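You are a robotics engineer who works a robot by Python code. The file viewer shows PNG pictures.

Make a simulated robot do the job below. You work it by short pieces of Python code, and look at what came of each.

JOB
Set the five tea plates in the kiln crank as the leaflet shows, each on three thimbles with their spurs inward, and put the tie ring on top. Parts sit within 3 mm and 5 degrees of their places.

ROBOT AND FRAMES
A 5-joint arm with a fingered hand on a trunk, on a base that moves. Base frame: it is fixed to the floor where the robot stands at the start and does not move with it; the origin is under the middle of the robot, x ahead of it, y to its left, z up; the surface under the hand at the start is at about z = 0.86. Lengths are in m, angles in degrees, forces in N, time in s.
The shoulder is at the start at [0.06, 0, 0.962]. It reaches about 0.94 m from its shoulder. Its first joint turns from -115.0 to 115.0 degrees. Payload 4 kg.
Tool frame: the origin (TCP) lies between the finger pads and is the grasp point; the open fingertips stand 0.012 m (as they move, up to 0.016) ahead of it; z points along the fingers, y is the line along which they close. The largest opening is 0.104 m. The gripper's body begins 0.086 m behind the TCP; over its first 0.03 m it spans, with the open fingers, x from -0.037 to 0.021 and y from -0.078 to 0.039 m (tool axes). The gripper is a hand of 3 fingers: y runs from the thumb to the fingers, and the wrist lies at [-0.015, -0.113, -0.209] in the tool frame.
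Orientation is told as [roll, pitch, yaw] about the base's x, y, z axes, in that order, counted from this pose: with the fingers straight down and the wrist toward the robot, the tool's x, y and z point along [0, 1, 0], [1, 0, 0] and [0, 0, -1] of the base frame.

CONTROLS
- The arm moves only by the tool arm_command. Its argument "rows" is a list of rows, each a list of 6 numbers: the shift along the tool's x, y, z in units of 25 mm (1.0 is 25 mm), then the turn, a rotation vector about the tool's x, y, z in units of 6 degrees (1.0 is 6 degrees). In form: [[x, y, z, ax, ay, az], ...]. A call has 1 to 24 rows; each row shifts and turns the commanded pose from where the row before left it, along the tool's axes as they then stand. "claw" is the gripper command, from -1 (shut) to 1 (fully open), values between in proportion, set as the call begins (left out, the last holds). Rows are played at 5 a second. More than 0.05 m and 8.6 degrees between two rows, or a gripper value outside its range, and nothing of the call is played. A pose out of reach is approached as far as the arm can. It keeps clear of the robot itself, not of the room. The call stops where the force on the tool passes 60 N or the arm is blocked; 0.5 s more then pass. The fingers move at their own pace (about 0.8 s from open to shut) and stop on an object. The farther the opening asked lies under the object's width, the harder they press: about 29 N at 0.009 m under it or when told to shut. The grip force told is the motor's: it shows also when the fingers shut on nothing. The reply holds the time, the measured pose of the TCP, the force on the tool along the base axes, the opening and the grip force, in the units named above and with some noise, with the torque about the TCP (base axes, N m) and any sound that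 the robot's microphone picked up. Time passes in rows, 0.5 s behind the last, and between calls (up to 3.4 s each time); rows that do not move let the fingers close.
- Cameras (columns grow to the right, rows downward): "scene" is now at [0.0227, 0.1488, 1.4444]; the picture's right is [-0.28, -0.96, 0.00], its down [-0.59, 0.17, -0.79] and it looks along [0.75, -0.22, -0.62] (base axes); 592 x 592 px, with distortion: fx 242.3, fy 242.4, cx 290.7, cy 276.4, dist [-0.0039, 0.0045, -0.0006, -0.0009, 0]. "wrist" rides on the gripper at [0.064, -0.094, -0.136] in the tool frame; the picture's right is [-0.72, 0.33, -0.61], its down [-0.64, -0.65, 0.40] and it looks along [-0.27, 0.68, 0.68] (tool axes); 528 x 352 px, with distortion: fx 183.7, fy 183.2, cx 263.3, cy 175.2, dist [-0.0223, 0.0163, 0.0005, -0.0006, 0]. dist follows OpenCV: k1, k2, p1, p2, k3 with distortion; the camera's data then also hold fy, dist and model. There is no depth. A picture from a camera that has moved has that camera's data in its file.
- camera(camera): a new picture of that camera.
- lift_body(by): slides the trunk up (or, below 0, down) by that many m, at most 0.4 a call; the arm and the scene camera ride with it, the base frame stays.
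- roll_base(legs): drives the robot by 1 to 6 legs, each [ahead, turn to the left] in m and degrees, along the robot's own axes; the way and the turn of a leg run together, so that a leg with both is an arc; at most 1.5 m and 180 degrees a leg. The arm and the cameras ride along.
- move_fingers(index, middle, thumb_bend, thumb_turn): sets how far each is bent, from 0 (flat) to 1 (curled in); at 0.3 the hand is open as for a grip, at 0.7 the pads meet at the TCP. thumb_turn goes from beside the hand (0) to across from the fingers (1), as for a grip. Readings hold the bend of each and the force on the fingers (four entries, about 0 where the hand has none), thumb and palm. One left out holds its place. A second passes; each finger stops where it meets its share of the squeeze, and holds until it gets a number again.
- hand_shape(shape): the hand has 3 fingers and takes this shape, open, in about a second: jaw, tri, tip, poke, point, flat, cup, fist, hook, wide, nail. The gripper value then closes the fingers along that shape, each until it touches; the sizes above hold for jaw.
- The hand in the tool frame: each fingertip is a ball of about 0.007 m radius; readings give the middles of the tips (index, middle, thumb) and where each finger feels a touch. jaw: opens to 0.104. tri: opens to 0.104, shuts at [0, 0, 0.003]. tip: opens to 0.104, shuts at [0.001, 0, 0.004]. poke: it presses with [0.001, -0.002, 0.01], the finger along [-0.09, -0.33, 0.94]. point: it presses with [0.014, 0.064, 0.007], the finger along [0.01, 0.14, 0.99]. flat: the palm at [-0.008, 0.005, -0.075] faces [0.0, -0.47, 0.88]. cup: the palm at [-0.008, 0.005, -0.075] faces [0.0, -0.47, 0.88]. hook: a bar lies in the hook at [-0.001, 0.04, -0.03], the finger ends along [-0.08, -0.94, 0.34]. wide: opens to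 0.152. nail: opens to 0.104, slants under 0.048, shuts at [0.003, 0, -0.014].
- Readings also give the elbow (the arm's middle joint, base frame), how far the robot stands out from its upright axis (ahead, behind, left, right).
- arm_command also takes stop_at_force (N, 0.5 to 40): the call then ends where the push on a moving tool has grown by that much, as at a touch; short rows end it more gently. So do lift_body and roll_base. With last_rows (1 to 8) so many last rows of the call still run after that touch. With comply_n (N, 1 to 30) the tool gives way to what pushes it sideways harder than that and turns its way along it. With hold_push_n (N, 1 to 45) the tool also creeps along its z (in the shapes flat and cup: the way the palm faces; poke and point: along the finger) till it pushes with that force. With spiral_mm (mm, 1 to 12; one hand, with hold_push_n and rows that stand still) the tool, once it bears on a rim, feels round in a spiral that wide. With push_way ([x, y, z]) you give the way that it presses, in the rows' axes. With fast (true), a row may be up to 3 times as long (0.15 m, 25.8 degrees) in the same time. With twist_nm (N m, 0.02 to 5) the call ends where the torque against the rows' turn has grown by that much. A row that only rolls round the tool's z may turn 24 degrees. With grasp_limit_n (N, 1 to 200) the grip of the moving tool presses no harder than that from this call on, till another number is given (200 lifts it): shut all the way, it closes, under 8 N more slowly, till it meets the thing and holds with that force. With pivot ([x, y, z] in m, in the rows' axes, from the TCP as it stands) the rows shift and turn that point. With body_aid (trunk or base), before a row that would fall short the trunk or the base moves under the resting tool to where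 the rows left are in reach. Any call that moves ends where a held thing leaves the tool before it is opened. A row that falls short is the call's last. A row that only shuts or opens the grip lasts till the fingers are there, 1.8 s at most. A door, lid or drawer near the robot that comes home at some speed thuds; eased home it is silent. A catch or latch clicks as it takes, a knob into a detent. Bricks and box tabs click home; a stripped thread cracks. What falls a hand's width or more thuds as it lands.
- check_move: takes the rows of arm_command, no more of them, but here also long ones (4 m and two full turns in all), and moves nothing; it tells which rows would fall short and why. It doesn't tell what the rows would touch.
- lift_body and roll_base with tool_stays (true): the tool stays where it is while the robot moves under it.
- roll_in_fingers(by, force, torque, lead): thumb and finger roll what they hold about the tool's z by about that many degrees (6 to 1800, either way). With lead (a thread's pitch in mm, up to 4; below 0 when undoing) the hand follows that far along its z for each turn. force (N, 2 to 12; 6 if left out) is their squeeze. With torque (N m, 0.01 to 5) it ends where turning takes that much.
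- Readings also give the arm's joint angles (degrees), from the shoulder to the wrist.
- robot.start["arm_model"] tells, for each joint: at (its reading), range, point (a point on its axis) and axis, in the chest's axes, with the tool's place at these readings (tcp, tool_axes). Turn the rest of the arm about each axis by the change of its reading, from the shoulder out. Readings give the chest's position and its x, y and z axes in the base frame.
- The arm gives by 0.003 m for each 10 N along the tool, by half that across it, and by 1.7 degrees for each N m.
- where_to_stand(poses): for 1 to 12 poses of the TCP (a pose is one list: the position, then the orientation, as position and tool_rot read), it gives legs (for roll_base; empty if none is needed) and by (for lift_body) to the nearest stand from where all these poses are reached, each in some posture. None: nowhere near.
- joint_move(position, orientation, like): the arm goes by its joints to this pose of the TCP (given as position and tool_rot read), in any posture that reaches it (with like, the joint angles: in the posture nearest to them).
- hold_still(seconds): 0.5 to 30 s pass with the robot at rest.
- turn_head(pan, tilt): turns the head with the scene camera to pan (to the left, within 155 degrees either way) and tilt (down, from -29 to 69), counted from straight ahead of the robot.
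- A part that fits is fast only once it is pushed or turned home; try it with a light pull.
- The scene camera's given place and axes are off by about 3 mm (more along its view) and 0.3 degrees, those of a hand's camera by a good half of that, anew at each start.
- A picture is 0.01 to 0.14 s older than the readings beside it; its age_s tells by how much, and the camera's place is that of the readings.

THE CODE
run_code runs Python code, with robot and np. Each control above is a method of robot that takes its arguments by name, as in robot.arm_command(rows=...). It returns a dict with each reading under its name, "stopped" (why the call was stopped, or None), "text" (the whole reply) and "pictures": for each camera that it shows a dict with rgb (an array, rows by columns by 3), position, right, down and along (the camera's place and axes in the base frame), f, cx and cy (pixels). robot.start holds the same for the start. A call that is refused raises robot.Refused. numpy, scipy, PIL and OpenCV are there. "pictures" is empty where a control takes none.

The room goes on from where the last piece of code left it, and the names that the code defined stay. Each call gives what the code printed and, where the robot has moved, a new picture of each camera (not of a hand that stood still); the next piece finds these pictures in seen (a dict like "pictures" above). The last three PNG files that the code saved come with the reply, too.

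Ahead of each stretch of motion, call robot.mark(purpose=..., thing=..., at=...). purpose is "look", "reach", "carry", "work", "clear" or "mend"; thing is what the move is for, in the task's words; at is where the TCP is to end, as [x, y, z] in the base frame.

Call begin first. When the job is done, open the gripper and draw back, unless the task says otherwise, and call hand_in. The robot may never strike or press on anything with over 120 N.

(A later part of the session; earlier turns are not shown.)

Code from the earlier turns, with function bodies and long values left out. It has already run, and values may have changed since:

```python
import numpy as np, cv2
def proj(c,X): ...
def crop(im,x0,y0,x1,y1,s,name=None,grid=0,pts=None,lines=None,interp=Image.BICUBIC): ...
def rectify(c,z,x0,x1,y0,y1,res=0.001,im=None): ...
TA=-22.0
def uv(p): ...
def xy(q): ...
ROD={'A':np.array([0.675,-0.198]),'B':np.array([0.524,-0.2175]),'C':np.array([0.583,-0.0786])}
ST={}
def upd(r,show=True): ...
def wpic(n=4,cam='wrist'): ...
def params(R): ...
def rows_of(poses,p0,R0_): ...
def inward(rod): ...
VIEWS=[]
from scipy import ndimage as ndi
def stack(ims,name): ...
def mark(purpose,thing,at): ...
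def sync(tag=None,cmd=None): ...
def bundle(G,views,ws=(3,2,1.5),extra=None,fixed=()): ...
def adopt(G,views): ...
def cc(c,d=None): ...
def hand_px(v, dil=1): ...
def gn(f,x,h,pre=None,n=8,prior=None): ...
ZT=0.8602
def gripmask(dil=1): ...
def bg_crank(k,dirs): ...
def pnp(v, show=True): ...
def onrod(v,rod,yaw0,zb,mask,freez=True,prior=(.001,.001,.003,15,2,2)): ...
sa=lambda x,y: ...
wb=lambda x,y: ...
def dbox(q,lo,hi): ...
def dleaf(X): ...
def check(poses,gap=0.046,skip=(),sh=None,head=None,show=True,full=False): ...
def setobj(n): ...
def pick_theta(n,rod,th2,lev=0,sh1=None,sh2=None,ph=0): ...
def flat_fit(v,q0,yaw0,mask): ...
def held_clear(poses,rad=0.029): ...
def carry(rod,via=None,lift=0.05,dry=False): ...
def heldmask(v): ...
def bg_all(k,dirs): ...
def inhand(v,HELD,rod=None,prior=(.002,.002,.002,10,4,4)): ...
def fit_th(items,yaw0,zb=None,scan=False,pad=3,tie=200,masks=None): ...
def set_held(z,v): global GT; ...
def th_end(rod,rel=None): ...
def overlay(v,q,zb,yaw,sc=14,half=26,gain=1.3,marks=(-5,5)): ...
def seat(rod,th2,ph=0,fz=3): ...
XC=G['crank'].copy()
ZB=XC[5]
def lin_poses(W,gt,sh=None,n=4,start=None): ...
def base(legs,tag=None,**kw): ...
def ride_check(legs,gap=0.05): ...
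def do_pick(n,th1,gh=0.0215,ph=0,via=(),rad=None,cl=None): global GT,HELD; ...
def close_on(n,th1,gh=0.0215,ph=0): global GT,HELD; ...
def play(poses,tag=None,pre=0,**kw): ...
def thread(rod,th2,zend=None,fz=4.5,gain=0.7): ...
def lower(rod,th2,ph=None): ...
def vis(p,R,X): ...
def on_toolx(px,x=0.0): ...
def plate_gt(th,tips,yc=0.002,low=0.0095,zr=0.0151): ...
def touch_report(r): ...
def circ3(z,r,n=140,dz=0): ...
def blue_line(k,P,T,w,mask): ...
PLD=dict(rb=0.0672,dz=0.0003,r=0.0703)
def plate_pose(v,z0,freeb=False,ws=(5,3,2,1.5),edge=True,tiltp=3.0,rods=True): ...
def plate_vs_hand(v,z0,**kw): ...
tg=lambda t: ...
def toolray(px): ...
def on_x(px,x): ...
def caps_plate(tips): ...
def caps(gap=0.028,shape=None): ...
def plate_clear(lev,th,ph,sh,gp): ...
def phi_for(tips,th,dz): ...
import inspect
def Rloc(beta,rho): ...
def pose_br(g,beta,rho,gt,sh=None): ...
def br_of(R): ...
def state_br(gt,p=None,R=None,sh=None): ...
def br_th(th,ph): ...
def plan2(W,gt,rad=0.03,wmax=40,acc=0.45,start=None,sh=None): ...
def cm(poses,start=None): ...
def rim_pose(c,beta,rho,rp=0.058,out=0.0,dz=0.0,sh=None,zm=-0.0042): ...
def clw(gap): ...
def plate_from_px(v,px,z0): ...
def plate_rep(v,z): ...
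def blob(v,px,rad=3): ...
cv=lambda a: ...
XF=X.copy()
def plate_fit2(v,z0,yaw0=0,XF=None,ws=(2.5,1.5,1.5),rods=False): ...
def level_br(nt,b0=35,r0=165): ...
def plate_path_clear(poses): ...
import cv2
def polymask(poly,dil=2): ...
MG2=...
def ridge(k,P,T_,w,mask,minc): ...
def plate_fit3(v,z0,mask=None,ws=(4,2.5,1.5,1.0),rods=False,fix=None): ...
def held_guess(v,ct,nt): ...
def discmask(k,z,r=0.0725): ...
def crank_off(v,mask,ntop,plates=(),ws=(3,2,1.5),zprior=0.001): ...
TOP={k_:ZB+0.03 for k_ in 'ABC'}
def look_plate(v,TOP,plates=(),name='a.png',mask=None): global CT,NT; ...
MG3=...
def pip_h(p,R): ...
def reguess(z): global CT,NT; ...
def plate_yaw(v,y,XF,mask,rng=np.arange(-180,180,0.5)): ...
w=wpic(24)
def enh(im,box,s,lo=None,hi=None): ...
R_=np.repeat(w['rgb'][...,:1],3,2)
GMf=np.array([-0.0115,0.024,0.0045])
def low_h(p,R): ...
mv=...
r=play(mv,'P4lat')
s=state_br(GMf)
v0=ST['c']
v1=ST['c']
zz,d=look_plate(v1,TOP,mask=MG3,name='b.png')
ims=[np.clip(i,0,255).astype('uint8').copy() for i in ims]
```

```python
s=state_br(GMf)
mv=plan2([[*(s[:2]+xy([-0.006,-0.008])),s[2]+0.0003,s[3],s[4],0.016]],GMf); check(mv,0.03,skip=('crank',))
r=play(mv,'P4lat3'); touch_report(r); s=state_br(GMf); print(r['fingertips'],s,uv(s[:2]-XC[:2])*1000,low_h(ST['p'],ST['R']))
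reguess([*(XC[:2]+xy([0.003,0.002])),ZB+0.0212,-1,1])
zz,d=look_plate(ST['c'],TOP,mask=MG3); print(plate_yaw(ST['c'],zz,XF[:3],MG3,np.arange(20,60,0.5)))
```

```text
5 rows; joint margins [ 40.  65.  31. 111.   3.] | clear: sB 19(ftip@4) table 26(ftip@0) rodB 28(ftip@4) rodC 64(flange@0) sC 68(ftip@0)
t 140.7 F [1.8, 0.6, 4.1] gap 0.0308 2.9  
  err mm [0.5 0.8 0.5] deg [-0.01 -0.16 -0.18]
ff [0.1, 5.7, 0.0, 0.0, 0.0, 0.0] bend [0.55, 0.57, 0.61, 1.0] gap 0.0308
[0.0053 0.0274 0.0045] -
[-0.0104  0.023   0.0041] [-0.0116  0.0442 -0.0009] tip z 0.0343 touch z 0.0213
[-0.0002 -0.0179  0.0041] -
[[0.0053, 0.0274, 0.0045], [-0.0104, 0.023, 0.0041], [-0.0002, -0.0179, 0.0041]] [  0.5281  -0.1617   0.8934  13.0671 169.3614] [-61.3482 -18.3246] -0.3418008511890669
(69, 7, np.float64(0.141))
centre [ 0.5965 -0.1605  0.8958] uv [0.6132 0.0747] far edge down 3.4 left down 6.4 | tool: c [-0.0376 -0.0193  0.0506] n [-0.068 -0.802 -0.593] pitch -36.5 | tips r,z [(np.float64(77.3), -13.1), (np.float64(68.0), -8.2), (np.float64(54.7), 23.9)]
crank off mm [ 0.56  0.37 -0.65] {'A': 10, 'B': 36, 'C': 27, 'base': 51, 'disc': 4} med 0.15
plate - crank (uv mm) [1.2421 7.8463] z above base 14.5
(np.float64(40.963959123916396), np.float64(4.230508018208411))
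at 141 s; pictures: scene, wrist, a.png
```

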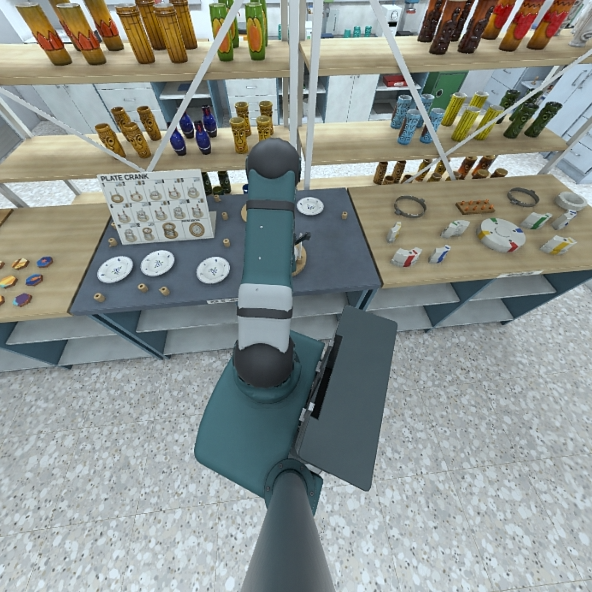

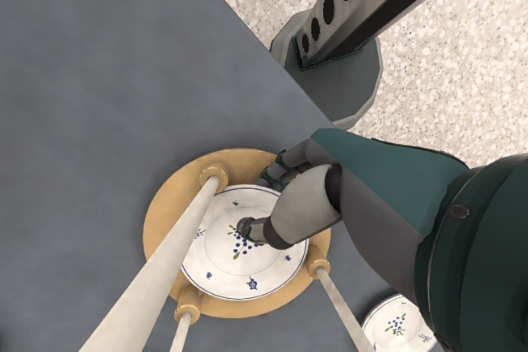

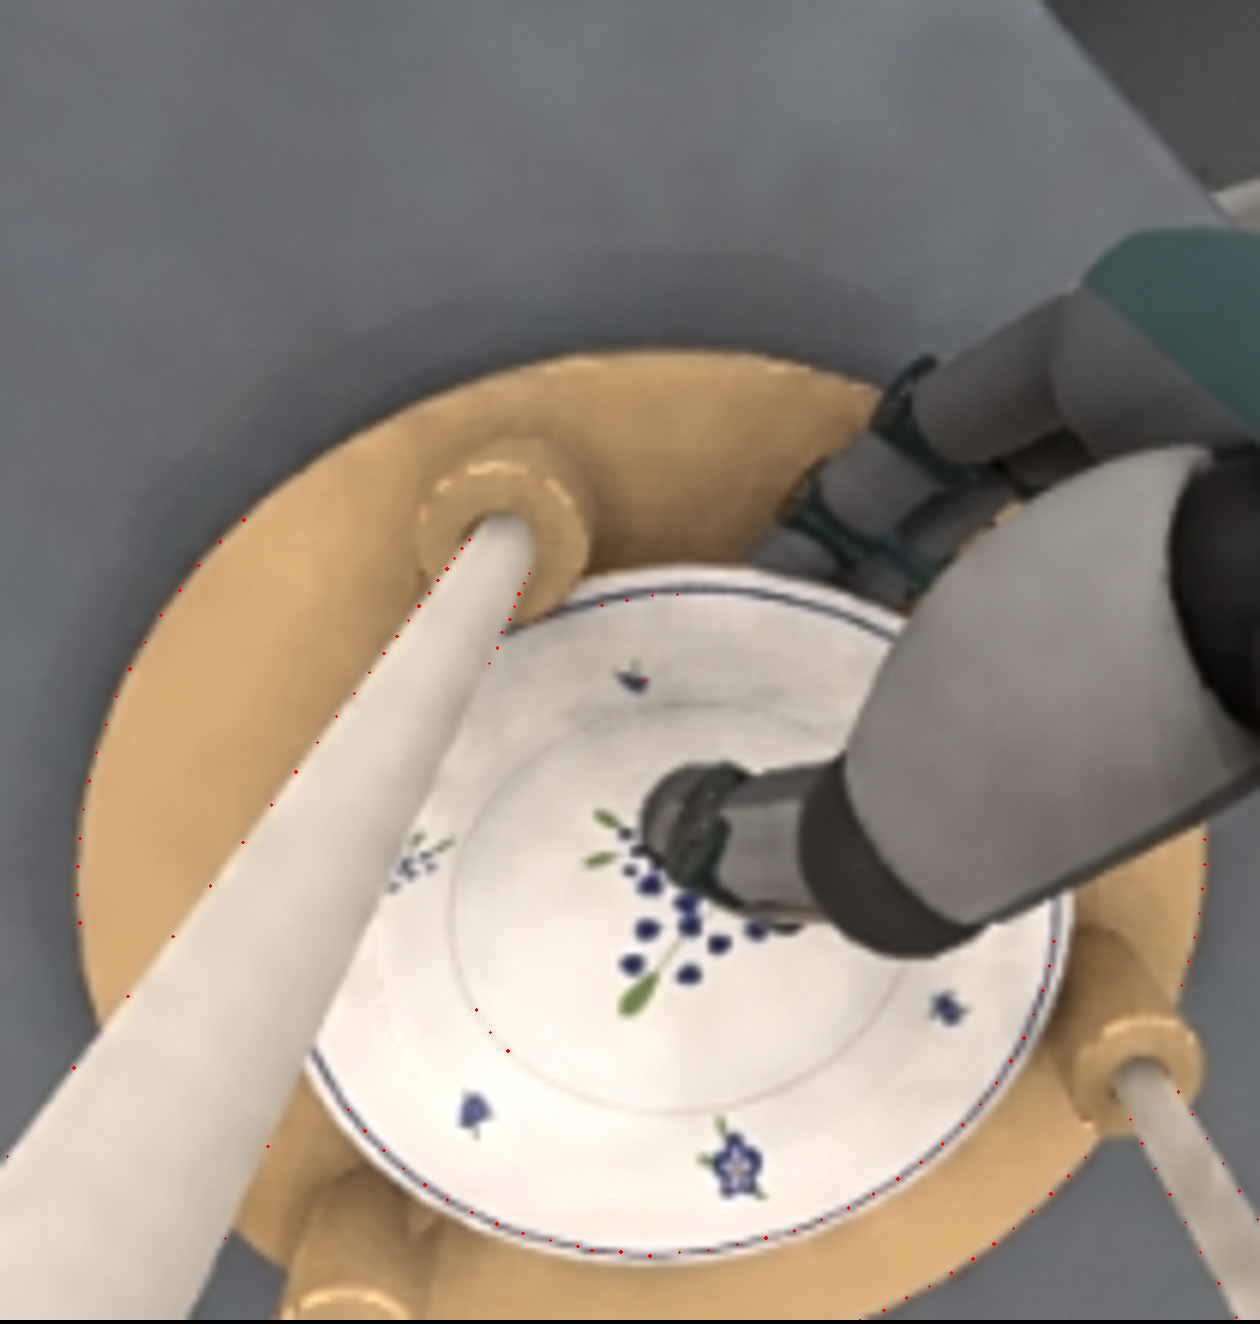

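```python
v=ST['c']; k=cc(v)
px=np.array([(600,578),(690,565),(790,578),(880,615),(1075,930),(1060,1020),(990,1130),(880,1210),(760,1253),(650,1265),(520,1245),(400,1185),(320,1100)])/6+[130,90]-0.5
z,e=plate_from_px(v,px,np.r_[XC[:2]-xy([0.005,0]),ZB+0.021,0,0]); print(z,e); reguess(z)
zz,d=look_plate(v,TOP,mask=MG3,name='b.png'); print(plate_yaw(v,zz,XF[:3],MG3,np.arange(10,70,0.5)))
w=wpic(16); w={**v,'rgb':w['rgb']}
stack([overlay(w,ROD['A']+d[:2],ZB+d[2],inward('A'),sc=16,half=24,marks=(-15,-30,-45,-60))],'a.png')
```

```text
[ 0.5838 -0.1689  0.9057  0.6673  3.4304] 0.3792238581108957
(71, 58, np.float64(0.043))
centre [ 0.5847 -0.1675  0.9026] uv [0.6048 0.0637] far edge down 1.0 left down 1.5 | tool: c [-0.0265 -0.0188  0.04  ] n [ 0.016 -0.776 -0.631] pitch -39.1 | tips r,z [(np.float64(65.1), -12.9), (np.float64(56.6), -9.5), (np.float64(38.4), 22.4)]
crank off mm [ 0.59  0.39 -0.67] {'A': 10, 'B': 22, 'C': 27, 'base': 51, 'disc': 0} med 0.16
plate - crank (uv mm) [-7.1607 -3.1417] z above base 21.3
(np.float64(41.26713791802316), np.float64(0.5018503312467146))
at 141 s; pictures: b.png, a.png
```

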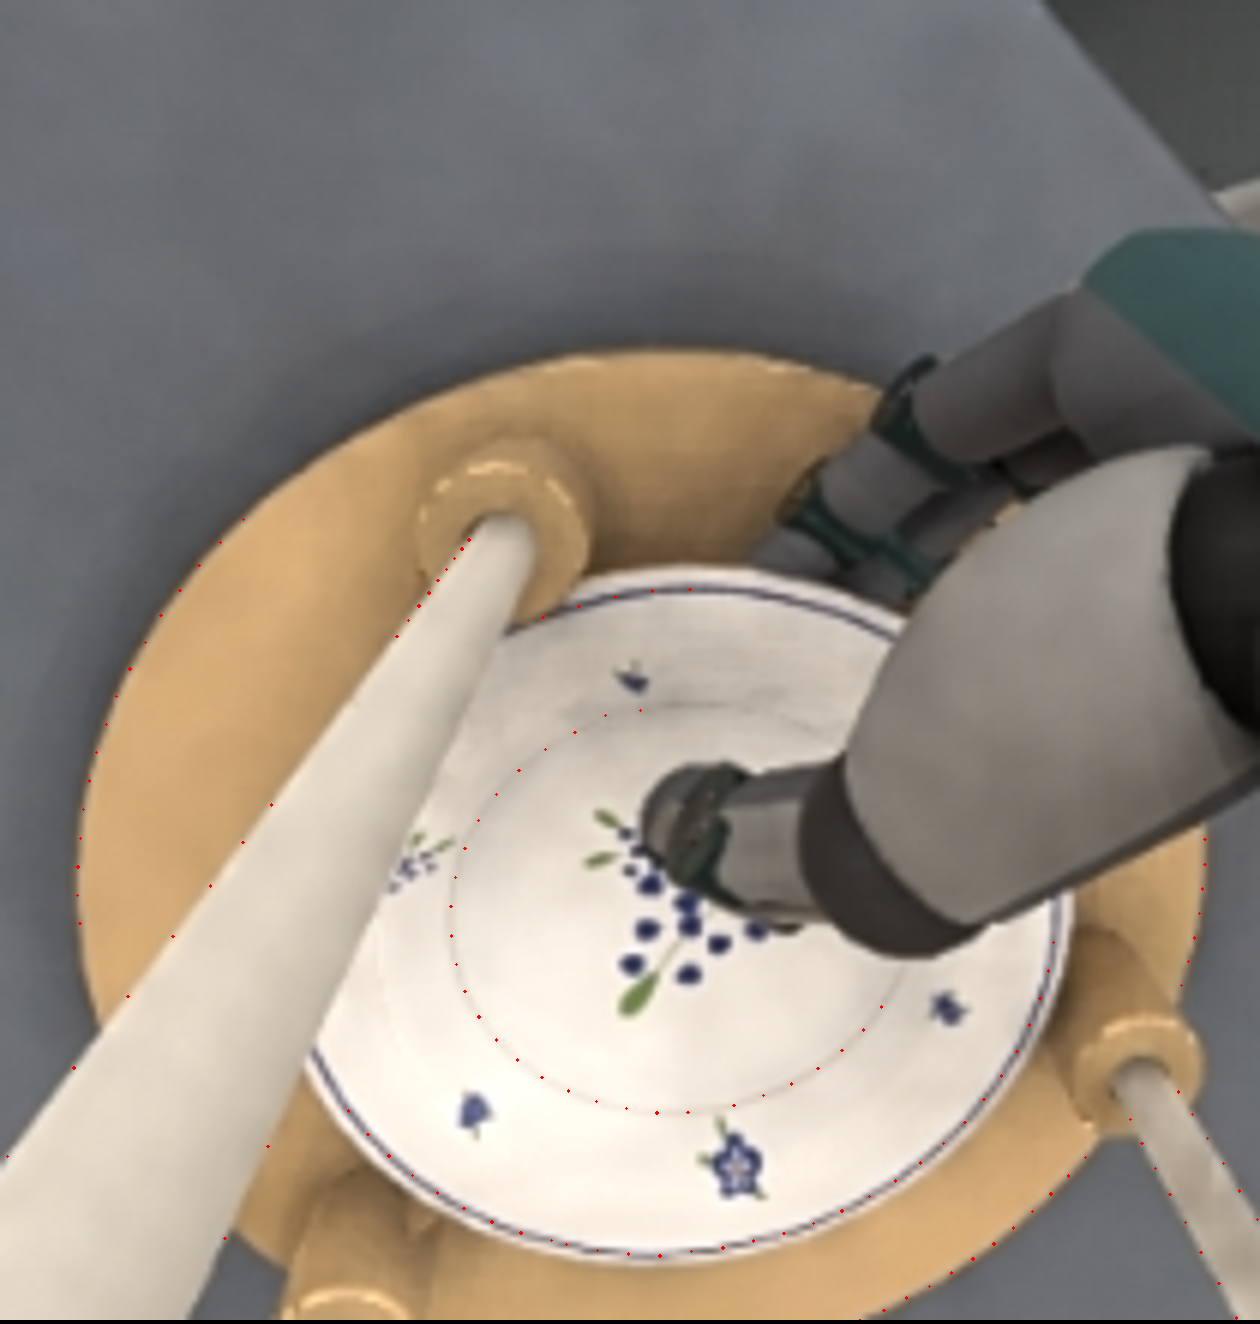

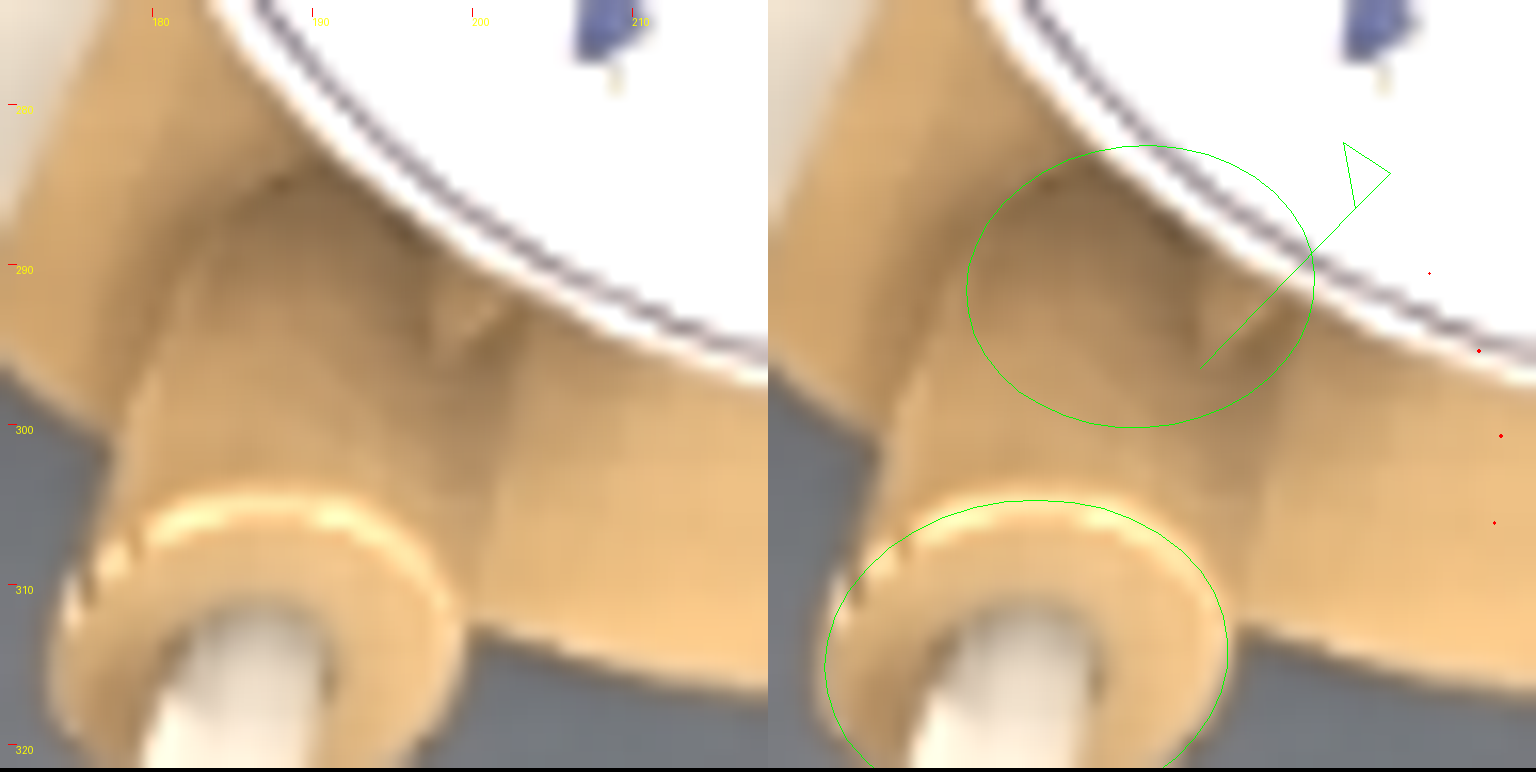

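```python
s=state_br(GMf)
mv=plan2([[*(s[:2]+xy([0.001,0.0])),s[2]+0.004,s[3],s[4],0.02],[*(s[:2]+xy([0.0125,0.003])),s[2]+0.0095,s[3],s[4],0.02]],GMf,rad=0.002); check(mv,0.03,skip=('crank',))
r=play(mv,'P4lat4'); touch_report(r); s=state_br(GMf); print(r['fingertips'],s,uv(s[:2]-XC[:2])*1000)
def find_plate(v,zc,mask,tilts=((0,0),),rng=0.014):
    k=cc(v); g=v['rgb'][...,0].astype(float); g=ndi.gaussian_filter(g,1.6)-ndi.gaussian_filter(g,0.7); best=[]
    for (tx,ty),dz in [(t,dz) for t in tilts for dz in (-0.002,0,0.002,0.005)]:
        P=circ3(np.r_[XC[:2],zc+dz,tx,ty],PLD['rb'],n=70)[0]
        for dx in np.arange(-rng,rng,0.001):
            for dy in np.arange(-rng,rng,0.001):
                U=proj(k,P+[dx,dy,0]); xi=np.clip(U[:,0].round().astype(int),0,527); yi=np.clip(U[:,1].round().astype(int),0,351)
                best.append((np.clip(ndi.map_coordinates(g,[U[:,1],U[:,0]],order=1),-5,12)[~mask[yi,xi]].sum(),XC[0]+dx,XC[1]+dy,zc+dz,tx,ty))
    return np.array(max(best)[1:])
ax=np.array([-np.sin(np.radians(60+TA)),np.cos(np.radians(60+TA))])
reguess(find_plate(ST['c'],ZB+0.024,MG3,[ax*a for a in (6,9)]))
zz,d=look_plate(ST['c'],TOP,mask=MG3)
```

```text
5 rows; joint margins [ 40.  64.  31. 109.   3.] | clear: sB 19(ftip@2) rodB 28(ftip@2) table 29(ftip@0) rodC 62(flange@4) sC 70(ftip@4)
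t 142.5 F [-0.3, 0.8, 0.5] gap 0.0297 0.4  
  err mm [-0.9 -1.5 -1.5] deg [-0.07 -0.03 -0.03]
ff [0.5, 0.2, 0.1, 0.0, 0.0, 0.0] bend [0.56, 0.55, 0.61, 1.0] gap 0.0297
[0.0076 0.0262 0.004 ] [ 0.0061  0.0217 -0.0009] tip z 0.0406 touch z 0.0472
[-0.0107  0.0275  0.004 ] -
[-0.0002 -0.0179  0.0041] -
[[0.0076, 0.0262, 0.004], [-0.0107, 0.0275, 0.004], [-0.0002, -0.0179, 0.0041]] [  0.5399  -0.1651   0.9014  13.1274 169.192 ] [-49.1255 -17.1154]
(62, 39, np.float64(0.051))
centre [ 0.5982 -0.1681  0.9051] uv [0.6176 0.0683] far edge down 2.9 left down 5.7 | tool: c [-0.0295 -0.0151  0.044 ] n [-0.054 -0.798 -0.6  ] pitch -37.0 | tips r,z [(np.float64(67.6), -11.0), (np.float64(60.4), -11.0), (np.float64(43.1), 24.6)]
crank off mm [ 0.39  0.46 -0.57] {'A': 8, 'B': 34, 'C': 32, 'base': 47, 'disc': 4} med 0.1
plate - crank (uv mm) [5.7985 1.4208] z above base 23.7
at 142 s; pictures: scene, wrist, a.png
```

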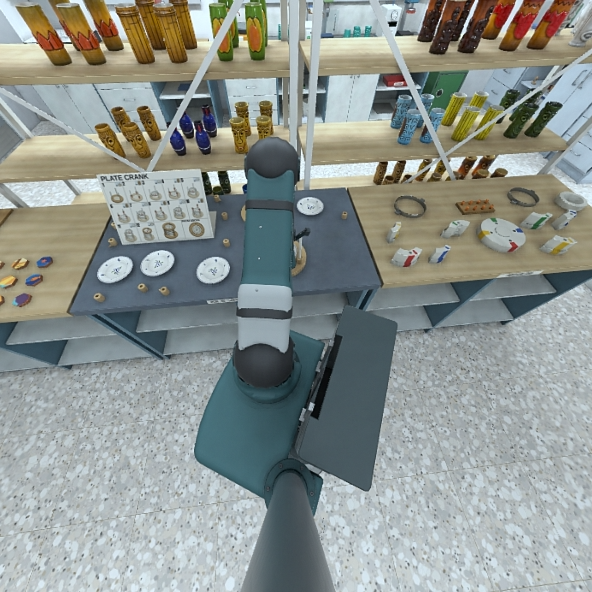

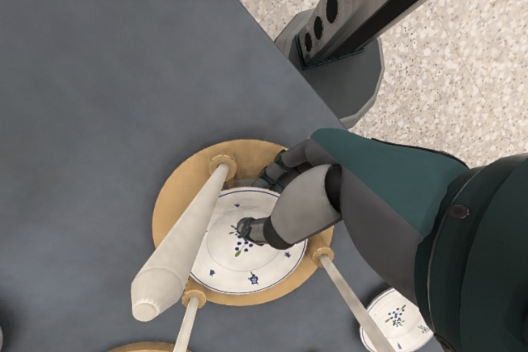

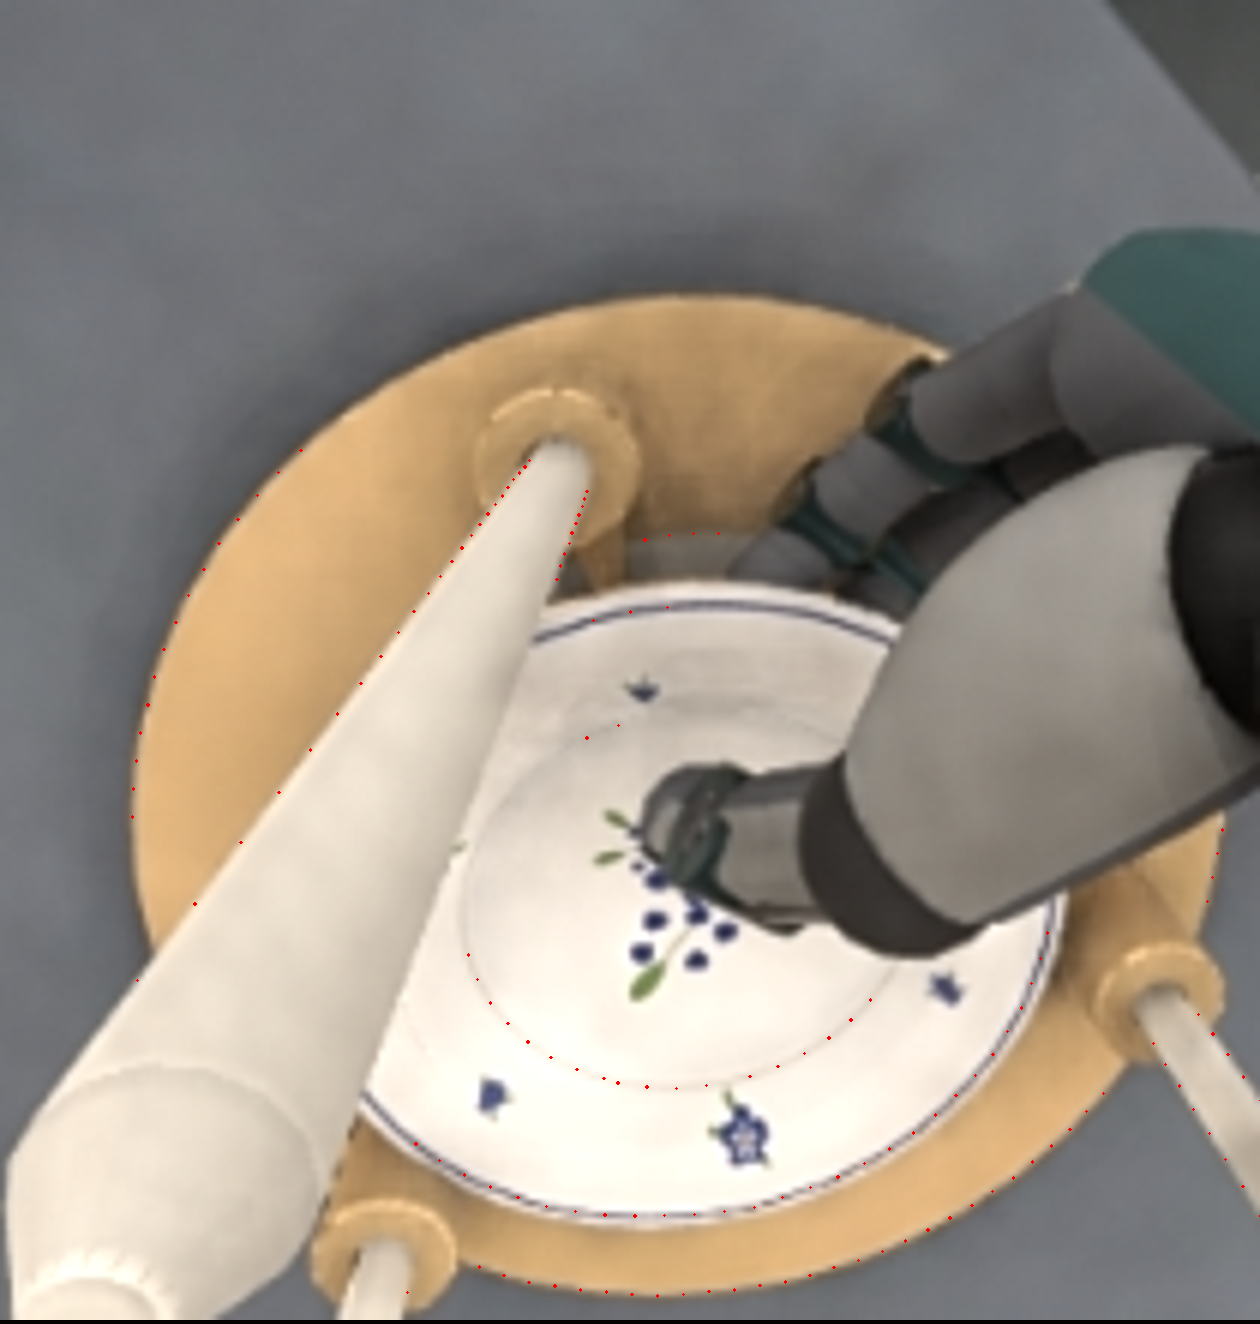

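```python
r=robot.move_fingers(index=0.44,middle=0.462); upd(r); sync('P4ext'); touch_report(r); print(r['fingertips'],r.get('mean force'),[(round(((ST['p']+ST['R']@np.array(t))[2]-ZB)*1000,1)) for t in r['fingertips']])
reguess(find_plate(ST['c'],ZB+0.0205,MG3))
zz,d=look_plate(ST['c'],TOP,mask=MG3)
```

```text
t 143.8 stop None p [0.5471, -0.1789, 0.9238] [3.8, 49.9, 161.8] F [-0.4, -0.2, -0.6] [-0.03, -0.01, 0.02] gap 0.0432 0.5
ff [0.0, 0.7, 0.0, 0.0, 0.0, 0.1] bend [0.45, 0.48, 0.62, 1.0] gap 0.0432
[0.0071 0.0387 0.004 ] -
[-0.011   0.036   0.0038] [-0.0101  0.0309  0.0004] tip z 0.032 touch z 0.0381
[-0.0002 -0.0179  0.0041] -
[[0.0071, 0.0387, 0.004], [-0.011, 0.036, 0.0038], [-0.0002, -0.0179, 0.0041]] [0.15, -0.05, 0.72] [np.float64(8.8), np.float64(10.2), np.float64(51.7)]
(63, 45, np.float64(0.036))
centre [ 0.5965 -0.1678  0.9019] uv [0.6159 0.0678] far edge down 0.2 left down 0.5 | tool: c [-0.0293 -0.012   0.0445] n [ 0.034 -0.766 -0.642] pitch -39.9 | tips r,z [(np.float64(73.5), -11.7), (np.float64(64.8), -10.1), (np.float64(39.1), 31.4)]
crank off mm [ 0.31  0.61 -0.72] {'A': 8, 'B': 32, 'C': 31, 'base': 48, 'disc': 0} med 0.1
plate - crank (uv mm) [4.2614 0.8935] z above base 20.7
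at 144 s; pictures: scene, wrist, a.png
```

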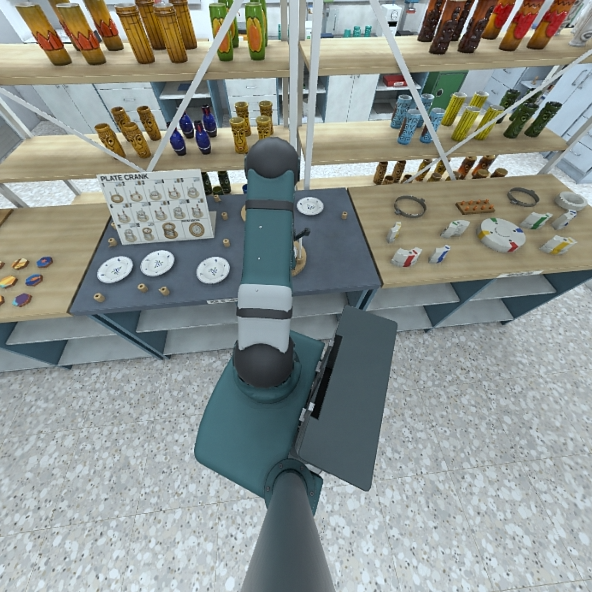

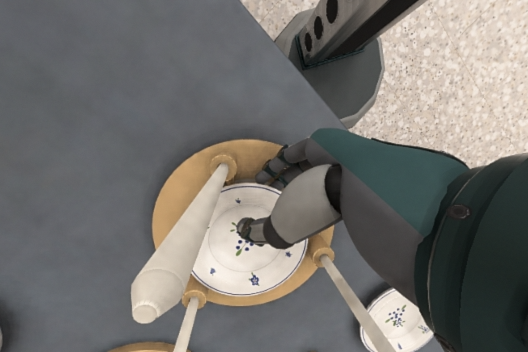

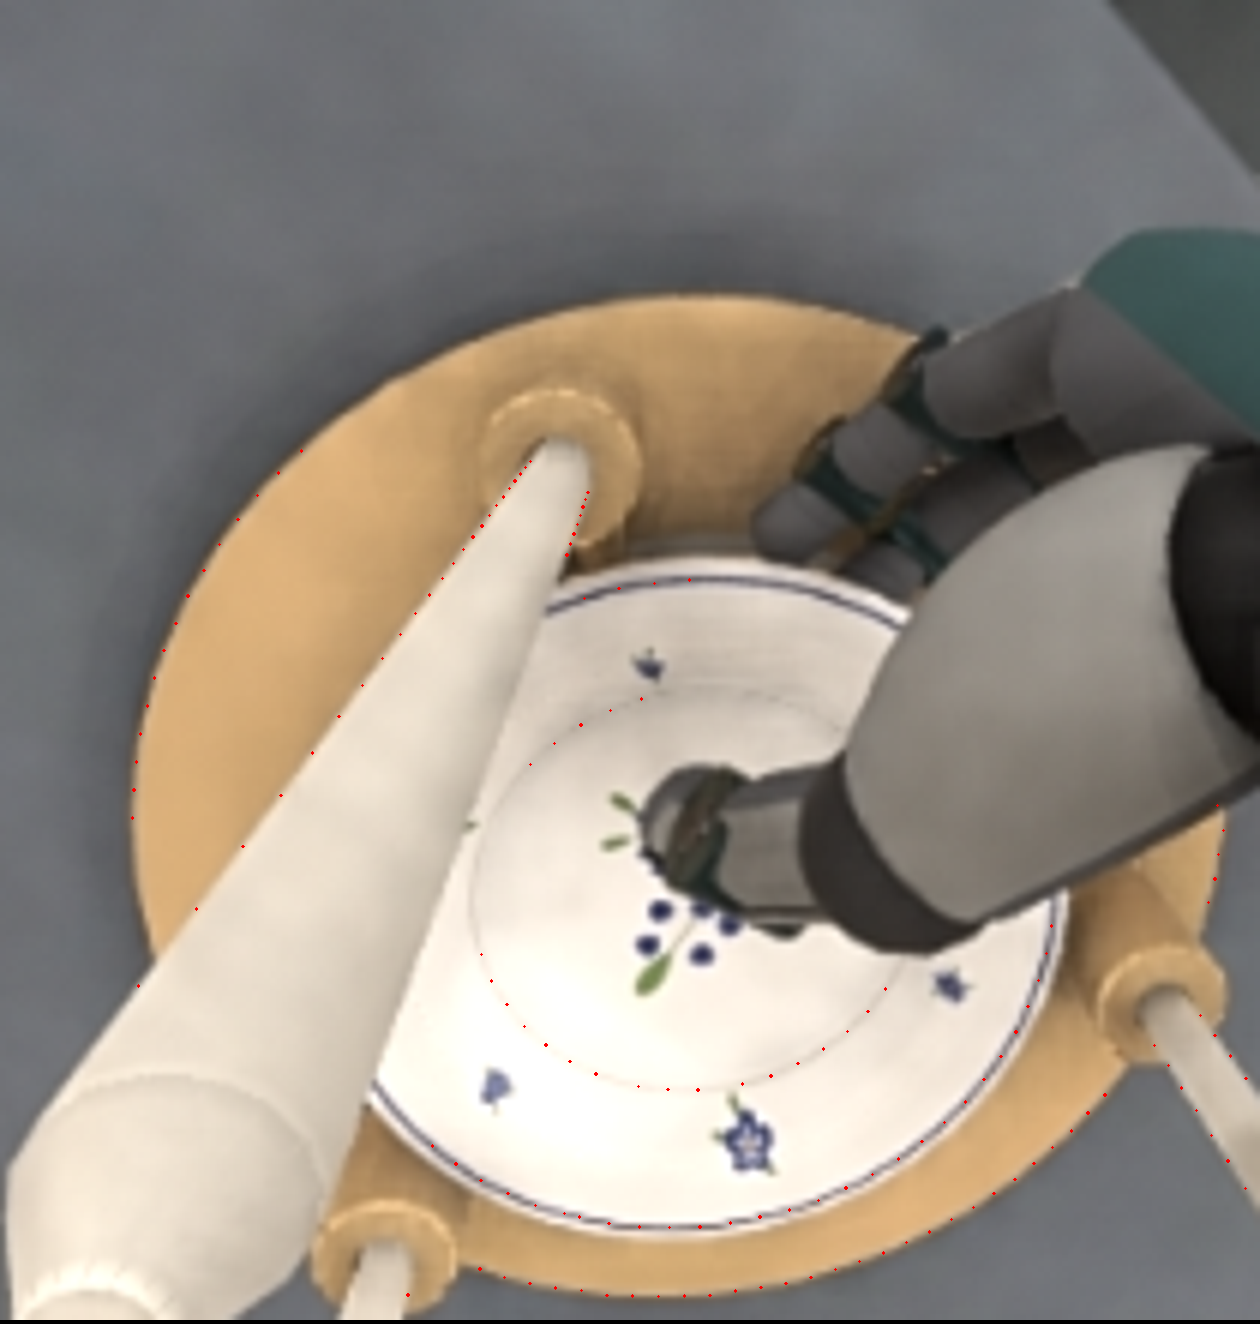

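```python
s=state_br(GMf)
mv=plan2([[*(s[:2]+xy([-0.0042,-0.0012])),s[2],s[3],s[4],0.012]],GMf)
r=play(mv,'P4lat5'); touch_report(r); s=state_br(GMf); print(r['fingertips'],s,uv(s[:2]-XC[:2])*1000,[(round(((ST['p']+ST['R']@np.array(t))[2]-ZB)*1000,1)) for t in r['fingertips']])
reguess(find_plate(ST['c'],ZB+0.0205,MG3))
zz,d=look_plate(ST['c'],TOP,mask=MG3)
```

```text
t 145.1 F [0.3, -0.1, -0.5] gap 0.0435 0.3  
  err mm [1.2 0.6 0.5] deg [-0.05 -0.09  0.18]
ff [0.0, 0.4, 0.1, 0.0, 0.1, 0.1] bend [0.45, 0.46, 0.62, 1.0] gap 0.0435
[0.0071 0.0387 0.004 ] -
[-0.0098  0.0378  0.0042] [-0.0096  0.0324  0.0015] tip z 0.0309 touch z 0.0368
[-0.0002 -0.0179  0.0041] -
[[0.0071, 0.0387, 0.004], [-0.0098, 0.0378, 0.0042], [-0.0002, -0.0179, 0.0041]] [  0.5368  -0.1641   0.9014  13.2023 169.111 ] [-52.4376 -17.3738] [np.float64(9.3), np.float64(9.2), np.float64(52.2)]
(64, 53, np.float64(0.042))
centre [ 0.5971 -0.1681  0.9015] uv [0.6165 0.0678] far edge down -0.0 left down -0.1 | tool: c [-0.0295 -0.0138  0.0481] n [ 0.044 -0.765 -0.643] pitch -40.1 | tips r,z [(np.float64(77.0), -10.1), (np.float64(69.8), -10.3), (np.float64(41.7), 32.8)]
crank off mm [ 1.26  0.52 -0.64] {'A': 15, 'B': 31, 'C': 30, 'base': 49, 'disc': 0} med 0.11
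plate - crank (uv mm) [3.9736 0.5825] z above base 20.2
at 145 s; pictures: scene, wrist, a.png
```

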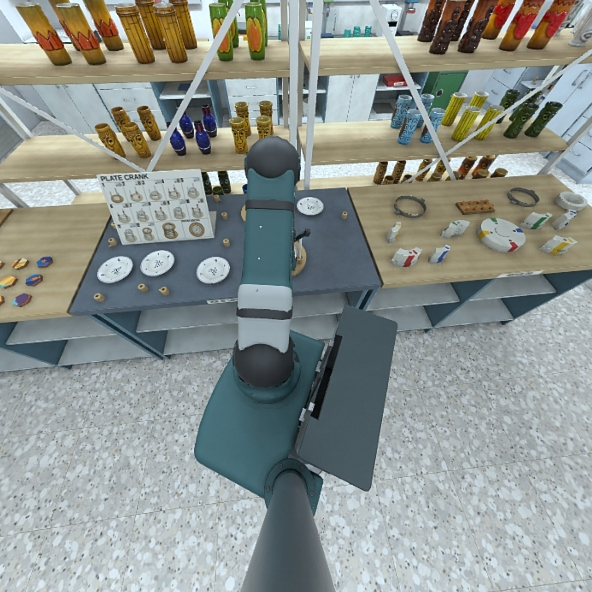

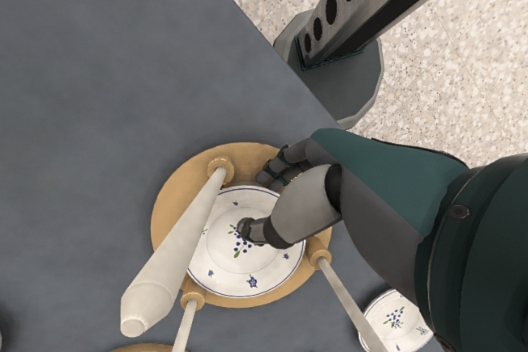

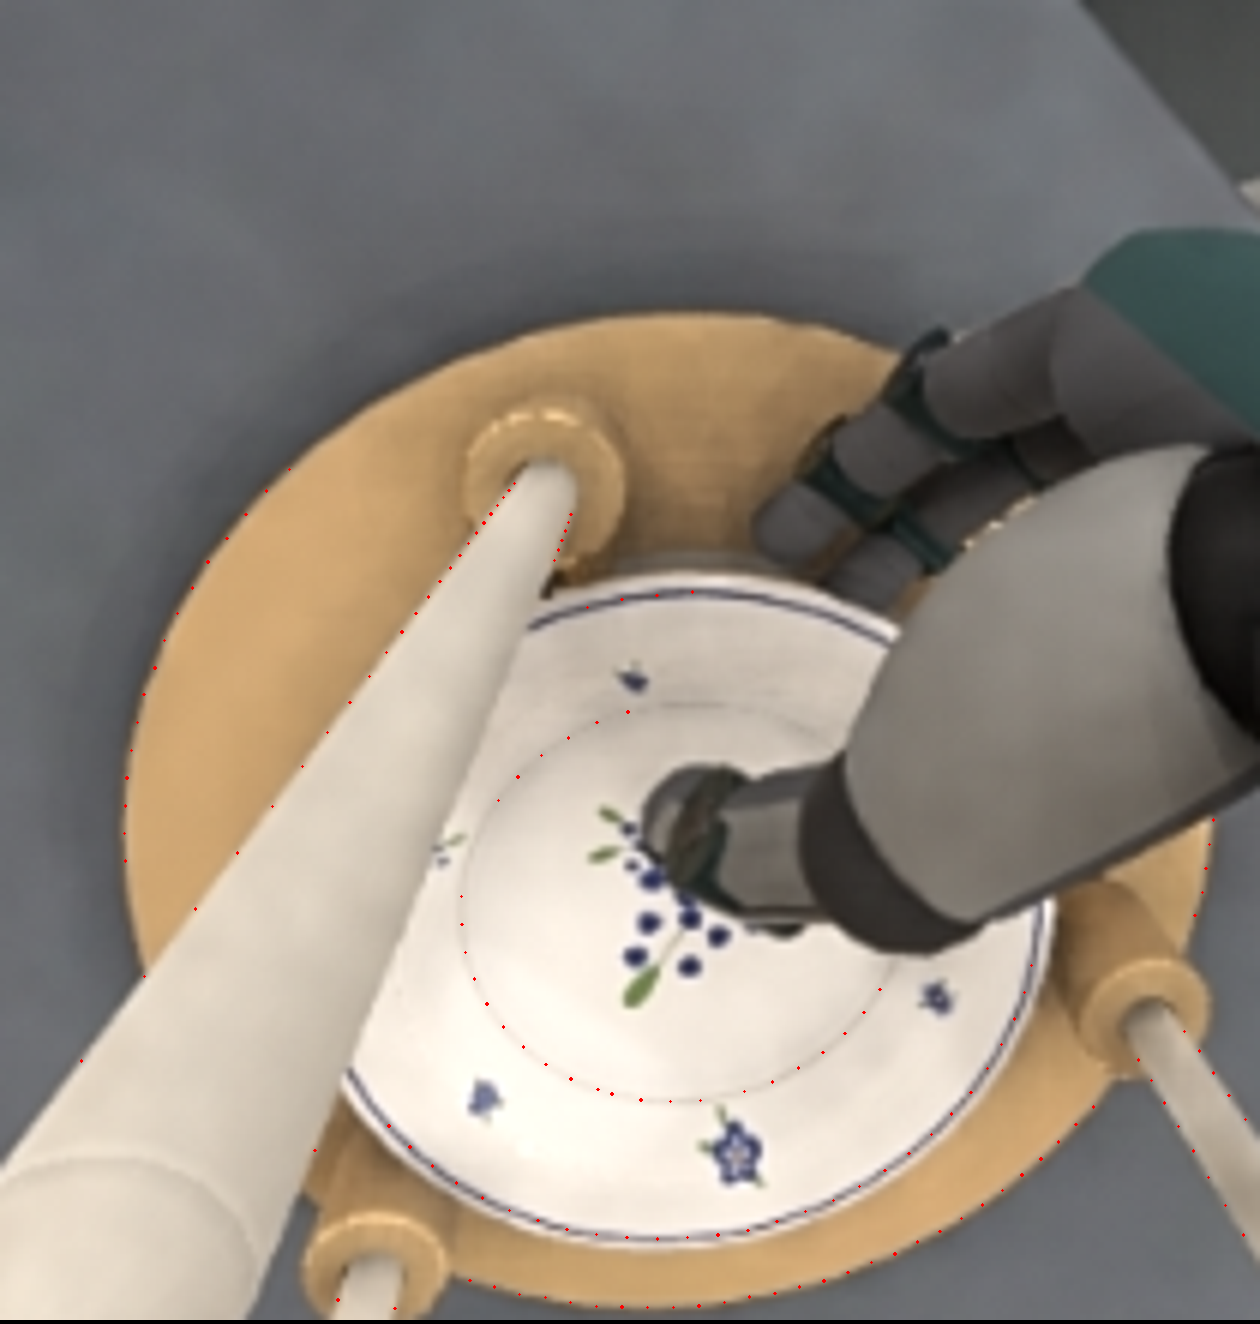

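```python
PL1=zz[:2]-d[:2]; print(uv(PL1-XC[:2])*1000)
TJ=np.array([[0.006,0.032,0.004],[-0.011,0.032,0.004],[0,-0.033,0.003]]); ST['ptips']=TJ; GTH=TJ[2].copy()
res=[]
for az in (18,22,26,30):
    e_=xy([np.cos(np.radians(az)),np.sin(np.radians(az))]); g=np.r_[XC[:2]+0.078*e_,ZB+0.0182]
    for th in (-35,-25,-15,-5,5,15):
        for ph in (-5,5,15):
            b_,r_=br_th(th,ph); p,R,_=pose_br(g,b_,r_,GTH); rs,m=check([(p,R)],0.05,skip=('crank',),show=False,full=True)
            k_=min((k for k in rs if k!='table'),key=lambda k:rs[k][0]); fz=((TJ[:2]@R.T+p)[:,2].min()-0.007-ZT)*1000
            res.append((round(rs[k_][0]*1000,1),az,th,ph,k_,rs[k_][1],round(fz),round(params(R)[0]-TA)))
for az in (18,22,26,30): print(sorted([x for x in res if x[1]==az],reverse=True)[:4])
```

```text
[3.9736 0.5825]
[(np.float64(5.5), 18, -15, 15, 'sA', 'ttip', 14, 27), (np.float64(5.5), 18, -15, 5, 'sA', 'ttip', 25, 19), (np.float64(-1.4), 18, -15, -5, 'rodC', 'wrist', 36, 14), (np.float64(-2.5), 18, -25, 5, 'rodC', 'wrist', 24, 31)]
[(np.float64(10.9), 22, -15, 15, 'sA', 'ttip', 14, 27), (np.float64(10.9), 22, -15, 5, 'sA', 'ttip', 25, 19), (np.float64(-0.2), 22, -25, 15, 'rodC', 'cam', 13, 41), (np.float64(-2.6), 22, -5, 5, 'rodA', 'palm', 26, 4)]
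[(np.float64(16.4), 26, -15, 15, 'sA', 'ttip', 14, 28), (np.float64(16.0), 26, -15, 5, 'rodC', 'wrist', 25, 20), (np.float64(3.2), 26, -25, 15, 'rodC', 'cam', 13, 41), (np.float64(2.5), 26, -5, 5, 'rodA', 'palm', 26, 4)]
[(np.float64(21.8), 30, -15, 15, 'sA', 'ttip', 14, 28), (np.float64(12.8), 30, -15, 5, 'rodC', 'wrist', 25, 20), (np.float64(7.5), 30, -5, 5, 'rodA', 'palm', 26, 5), (np.float64(6.9), 30, -25, 15, 'rodC', 'cam', 13, 42)]
at 145 s; pictures: none, as the robot has not moved
```

```python
AZP=24; e_=xy([np.cos(np.radians(AZP)),np.sin(np.radians(AZP))]); bp,rp_=br_th(-15,12); print(bp,rp_)
gs=np.r_[PL1+0.083*e_,ZB+0.0182]
s=state_br(GTH); print(uv(s[:2]-XC[:2]),s)
W=[[*(s[:2]+xy([-0.03,0.004])),s[2]+0.004,s[3]+2,s[4],0.08],[*(s[:2]+xy([-0.04,0.015])),1.02,22,160,0.16],[*(s[:2]+xy([-0.02,0.02])),1.125,28,125,0.16],[*gs[:2],1.11,bp,rp_+12,0.16],[*gs[:2],1.02,bp,rp_,0.12],[*gs[:2],0.925,bp,rp_,0.12],[*gs,bp,rp_,0.05]]
mv=plan2(W,GTH,rad=[0.012,0.04,0.04,0.03,0.02,0.01],wmax=41)
ST['ptips']=np.array(ST['r']['fingertips']); check(mv[:8],0.05,skip=('crank',)); ST['ptips']=TJ; check(mv[8:],0.05,skip=('crank',)); rr=cm(mv)
```

```text
28.393968381531522 -32.16400973685575
[-0.0168 -0.0264] [  0.5665  -0.1858   0.9464  13.2023 169.111 ]
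8 rows; joint margins [ 37.  38.  15. 110.   3.] | clear: rodB 13(ftip@7) table 24(ftip@0) sB 25(ftip@0) rodC 71(flange@0) sC 75(ftip@0)
30 rows; joint margins [36. 37. 19. 86. 51.] | clear: sA 13(ttip@28) table 16(ftip@29) rodA 18(flange@29) rodB 19(ftip@0) rodC 33(cam@27)
every row is in reach
fingertips at the last pose, as now bent (base frame): [[0.747, -0.156, 0.883], [0.747, -0.173, 0.887], [0.692, -0.165, 0.897]]
at 145 s; pictures: scene, wrist
```

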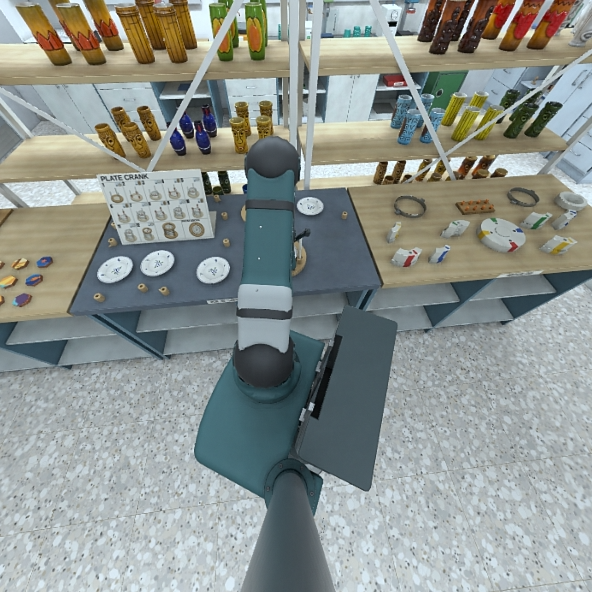

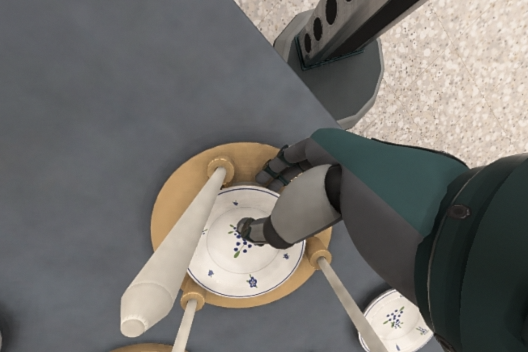

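```python
W=[[*(s[:2]+xy([-0.03,0.004])),s[2]+0.004,s[3]+2,s[4],0.08],[*(s[:2]+xy([-0.04,0.028])),1.03,22,166,0.18],[*(s[:2]+xy([-0.02,0.035])),1.135,28,138,0.18],[*gs[:2],1.115,bp,rp_+12,0.16],[*gs[:2],1.02,bp,rp_,0.12],[*gs[:2],0.925,bp,rp_,0.12],[*gs,bp,rp_,0.05]]
mv=plan2(W,GTH,rad=[0.012,0.04,0.04,0.03,0.02,0.01],wmax=41)
n1=len(mv)-24
ST['ptips']=np.array(ST['r']['fingertips']); c1=check(mv[:n1],0.05,skip=('crank',)); ST['ptips']=TJ; c2=check(mv[n1:],0.05,skip=('crank',))
if min(c1[0],c2[0])>0.01:
    mark('clear','tea plate 1',mv[n1-1][0])
    rows=rows_of(mv,ST['p'],ST['R'])
    r=robot.arm_command(rows=rows[:n1]); upd(r)
    if not r['stopped']:
        mark('mend','tea plate 1 (nudge it to the middle)',mv[-1][0])
        r=robot.arm_command(rows=rows[n1:],claw=clw(0.05)); upd(r)
    sync('nudge0',mv[-1]); touch_report(r); print(r['fingertips'],(ST['p']-mv[-1][0])*1000)
    stack([np.array(crop(np.clip(ST['c']['rgb']*1.1,0,255),0,0,528,352,3,grid=20))],'a.png')
```

```text
15 rows; joint margins [ 38.  35.  15. 101.   3.] | clear: table 24(ftip@0) sB 25(ftip@0) rodB 33(ftip@8) rodC 63(ttip@5) rodA 69(ftip@14)
24 rows; joint margins [ 38.  44.  36.  85. 100.] | clear: sA 13(ttip@22) table 16(ftip@23) rodA 18(flange@23) rodC 33(cam@21) ring 62(ftip@23)
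t 148.7 stop None p [0.5983, -0.1823, 1.1153] [31.7, 27.7, -96.3] F [-1.0, 0.3, 0.8] [-0.03, -0.01, -0.01] gap 0.046 0.1
t 153.8 stop None p [0.709, -0.1649, 0.8965] [-14.9, 12.0, 2.4] F [0.1, 0.6, 0.6] [-0.03, 0.0, 0.03] gap 0.0502 0.1
ff [0.0, 0.0, 0.1, 0.1, 0.0, 0.0] bend [0.5, 0.51, 0.51, 1.0] gap 0.0502
[[0.0056, 0.0318, 0.004], [-0.0114, 0.0319, 0.0037], [0.0, -0.0327, 0.0029]] [-2.4121 -1.8113  0.2269]
at 154 s; pictures: scene, wrist, a.png
```

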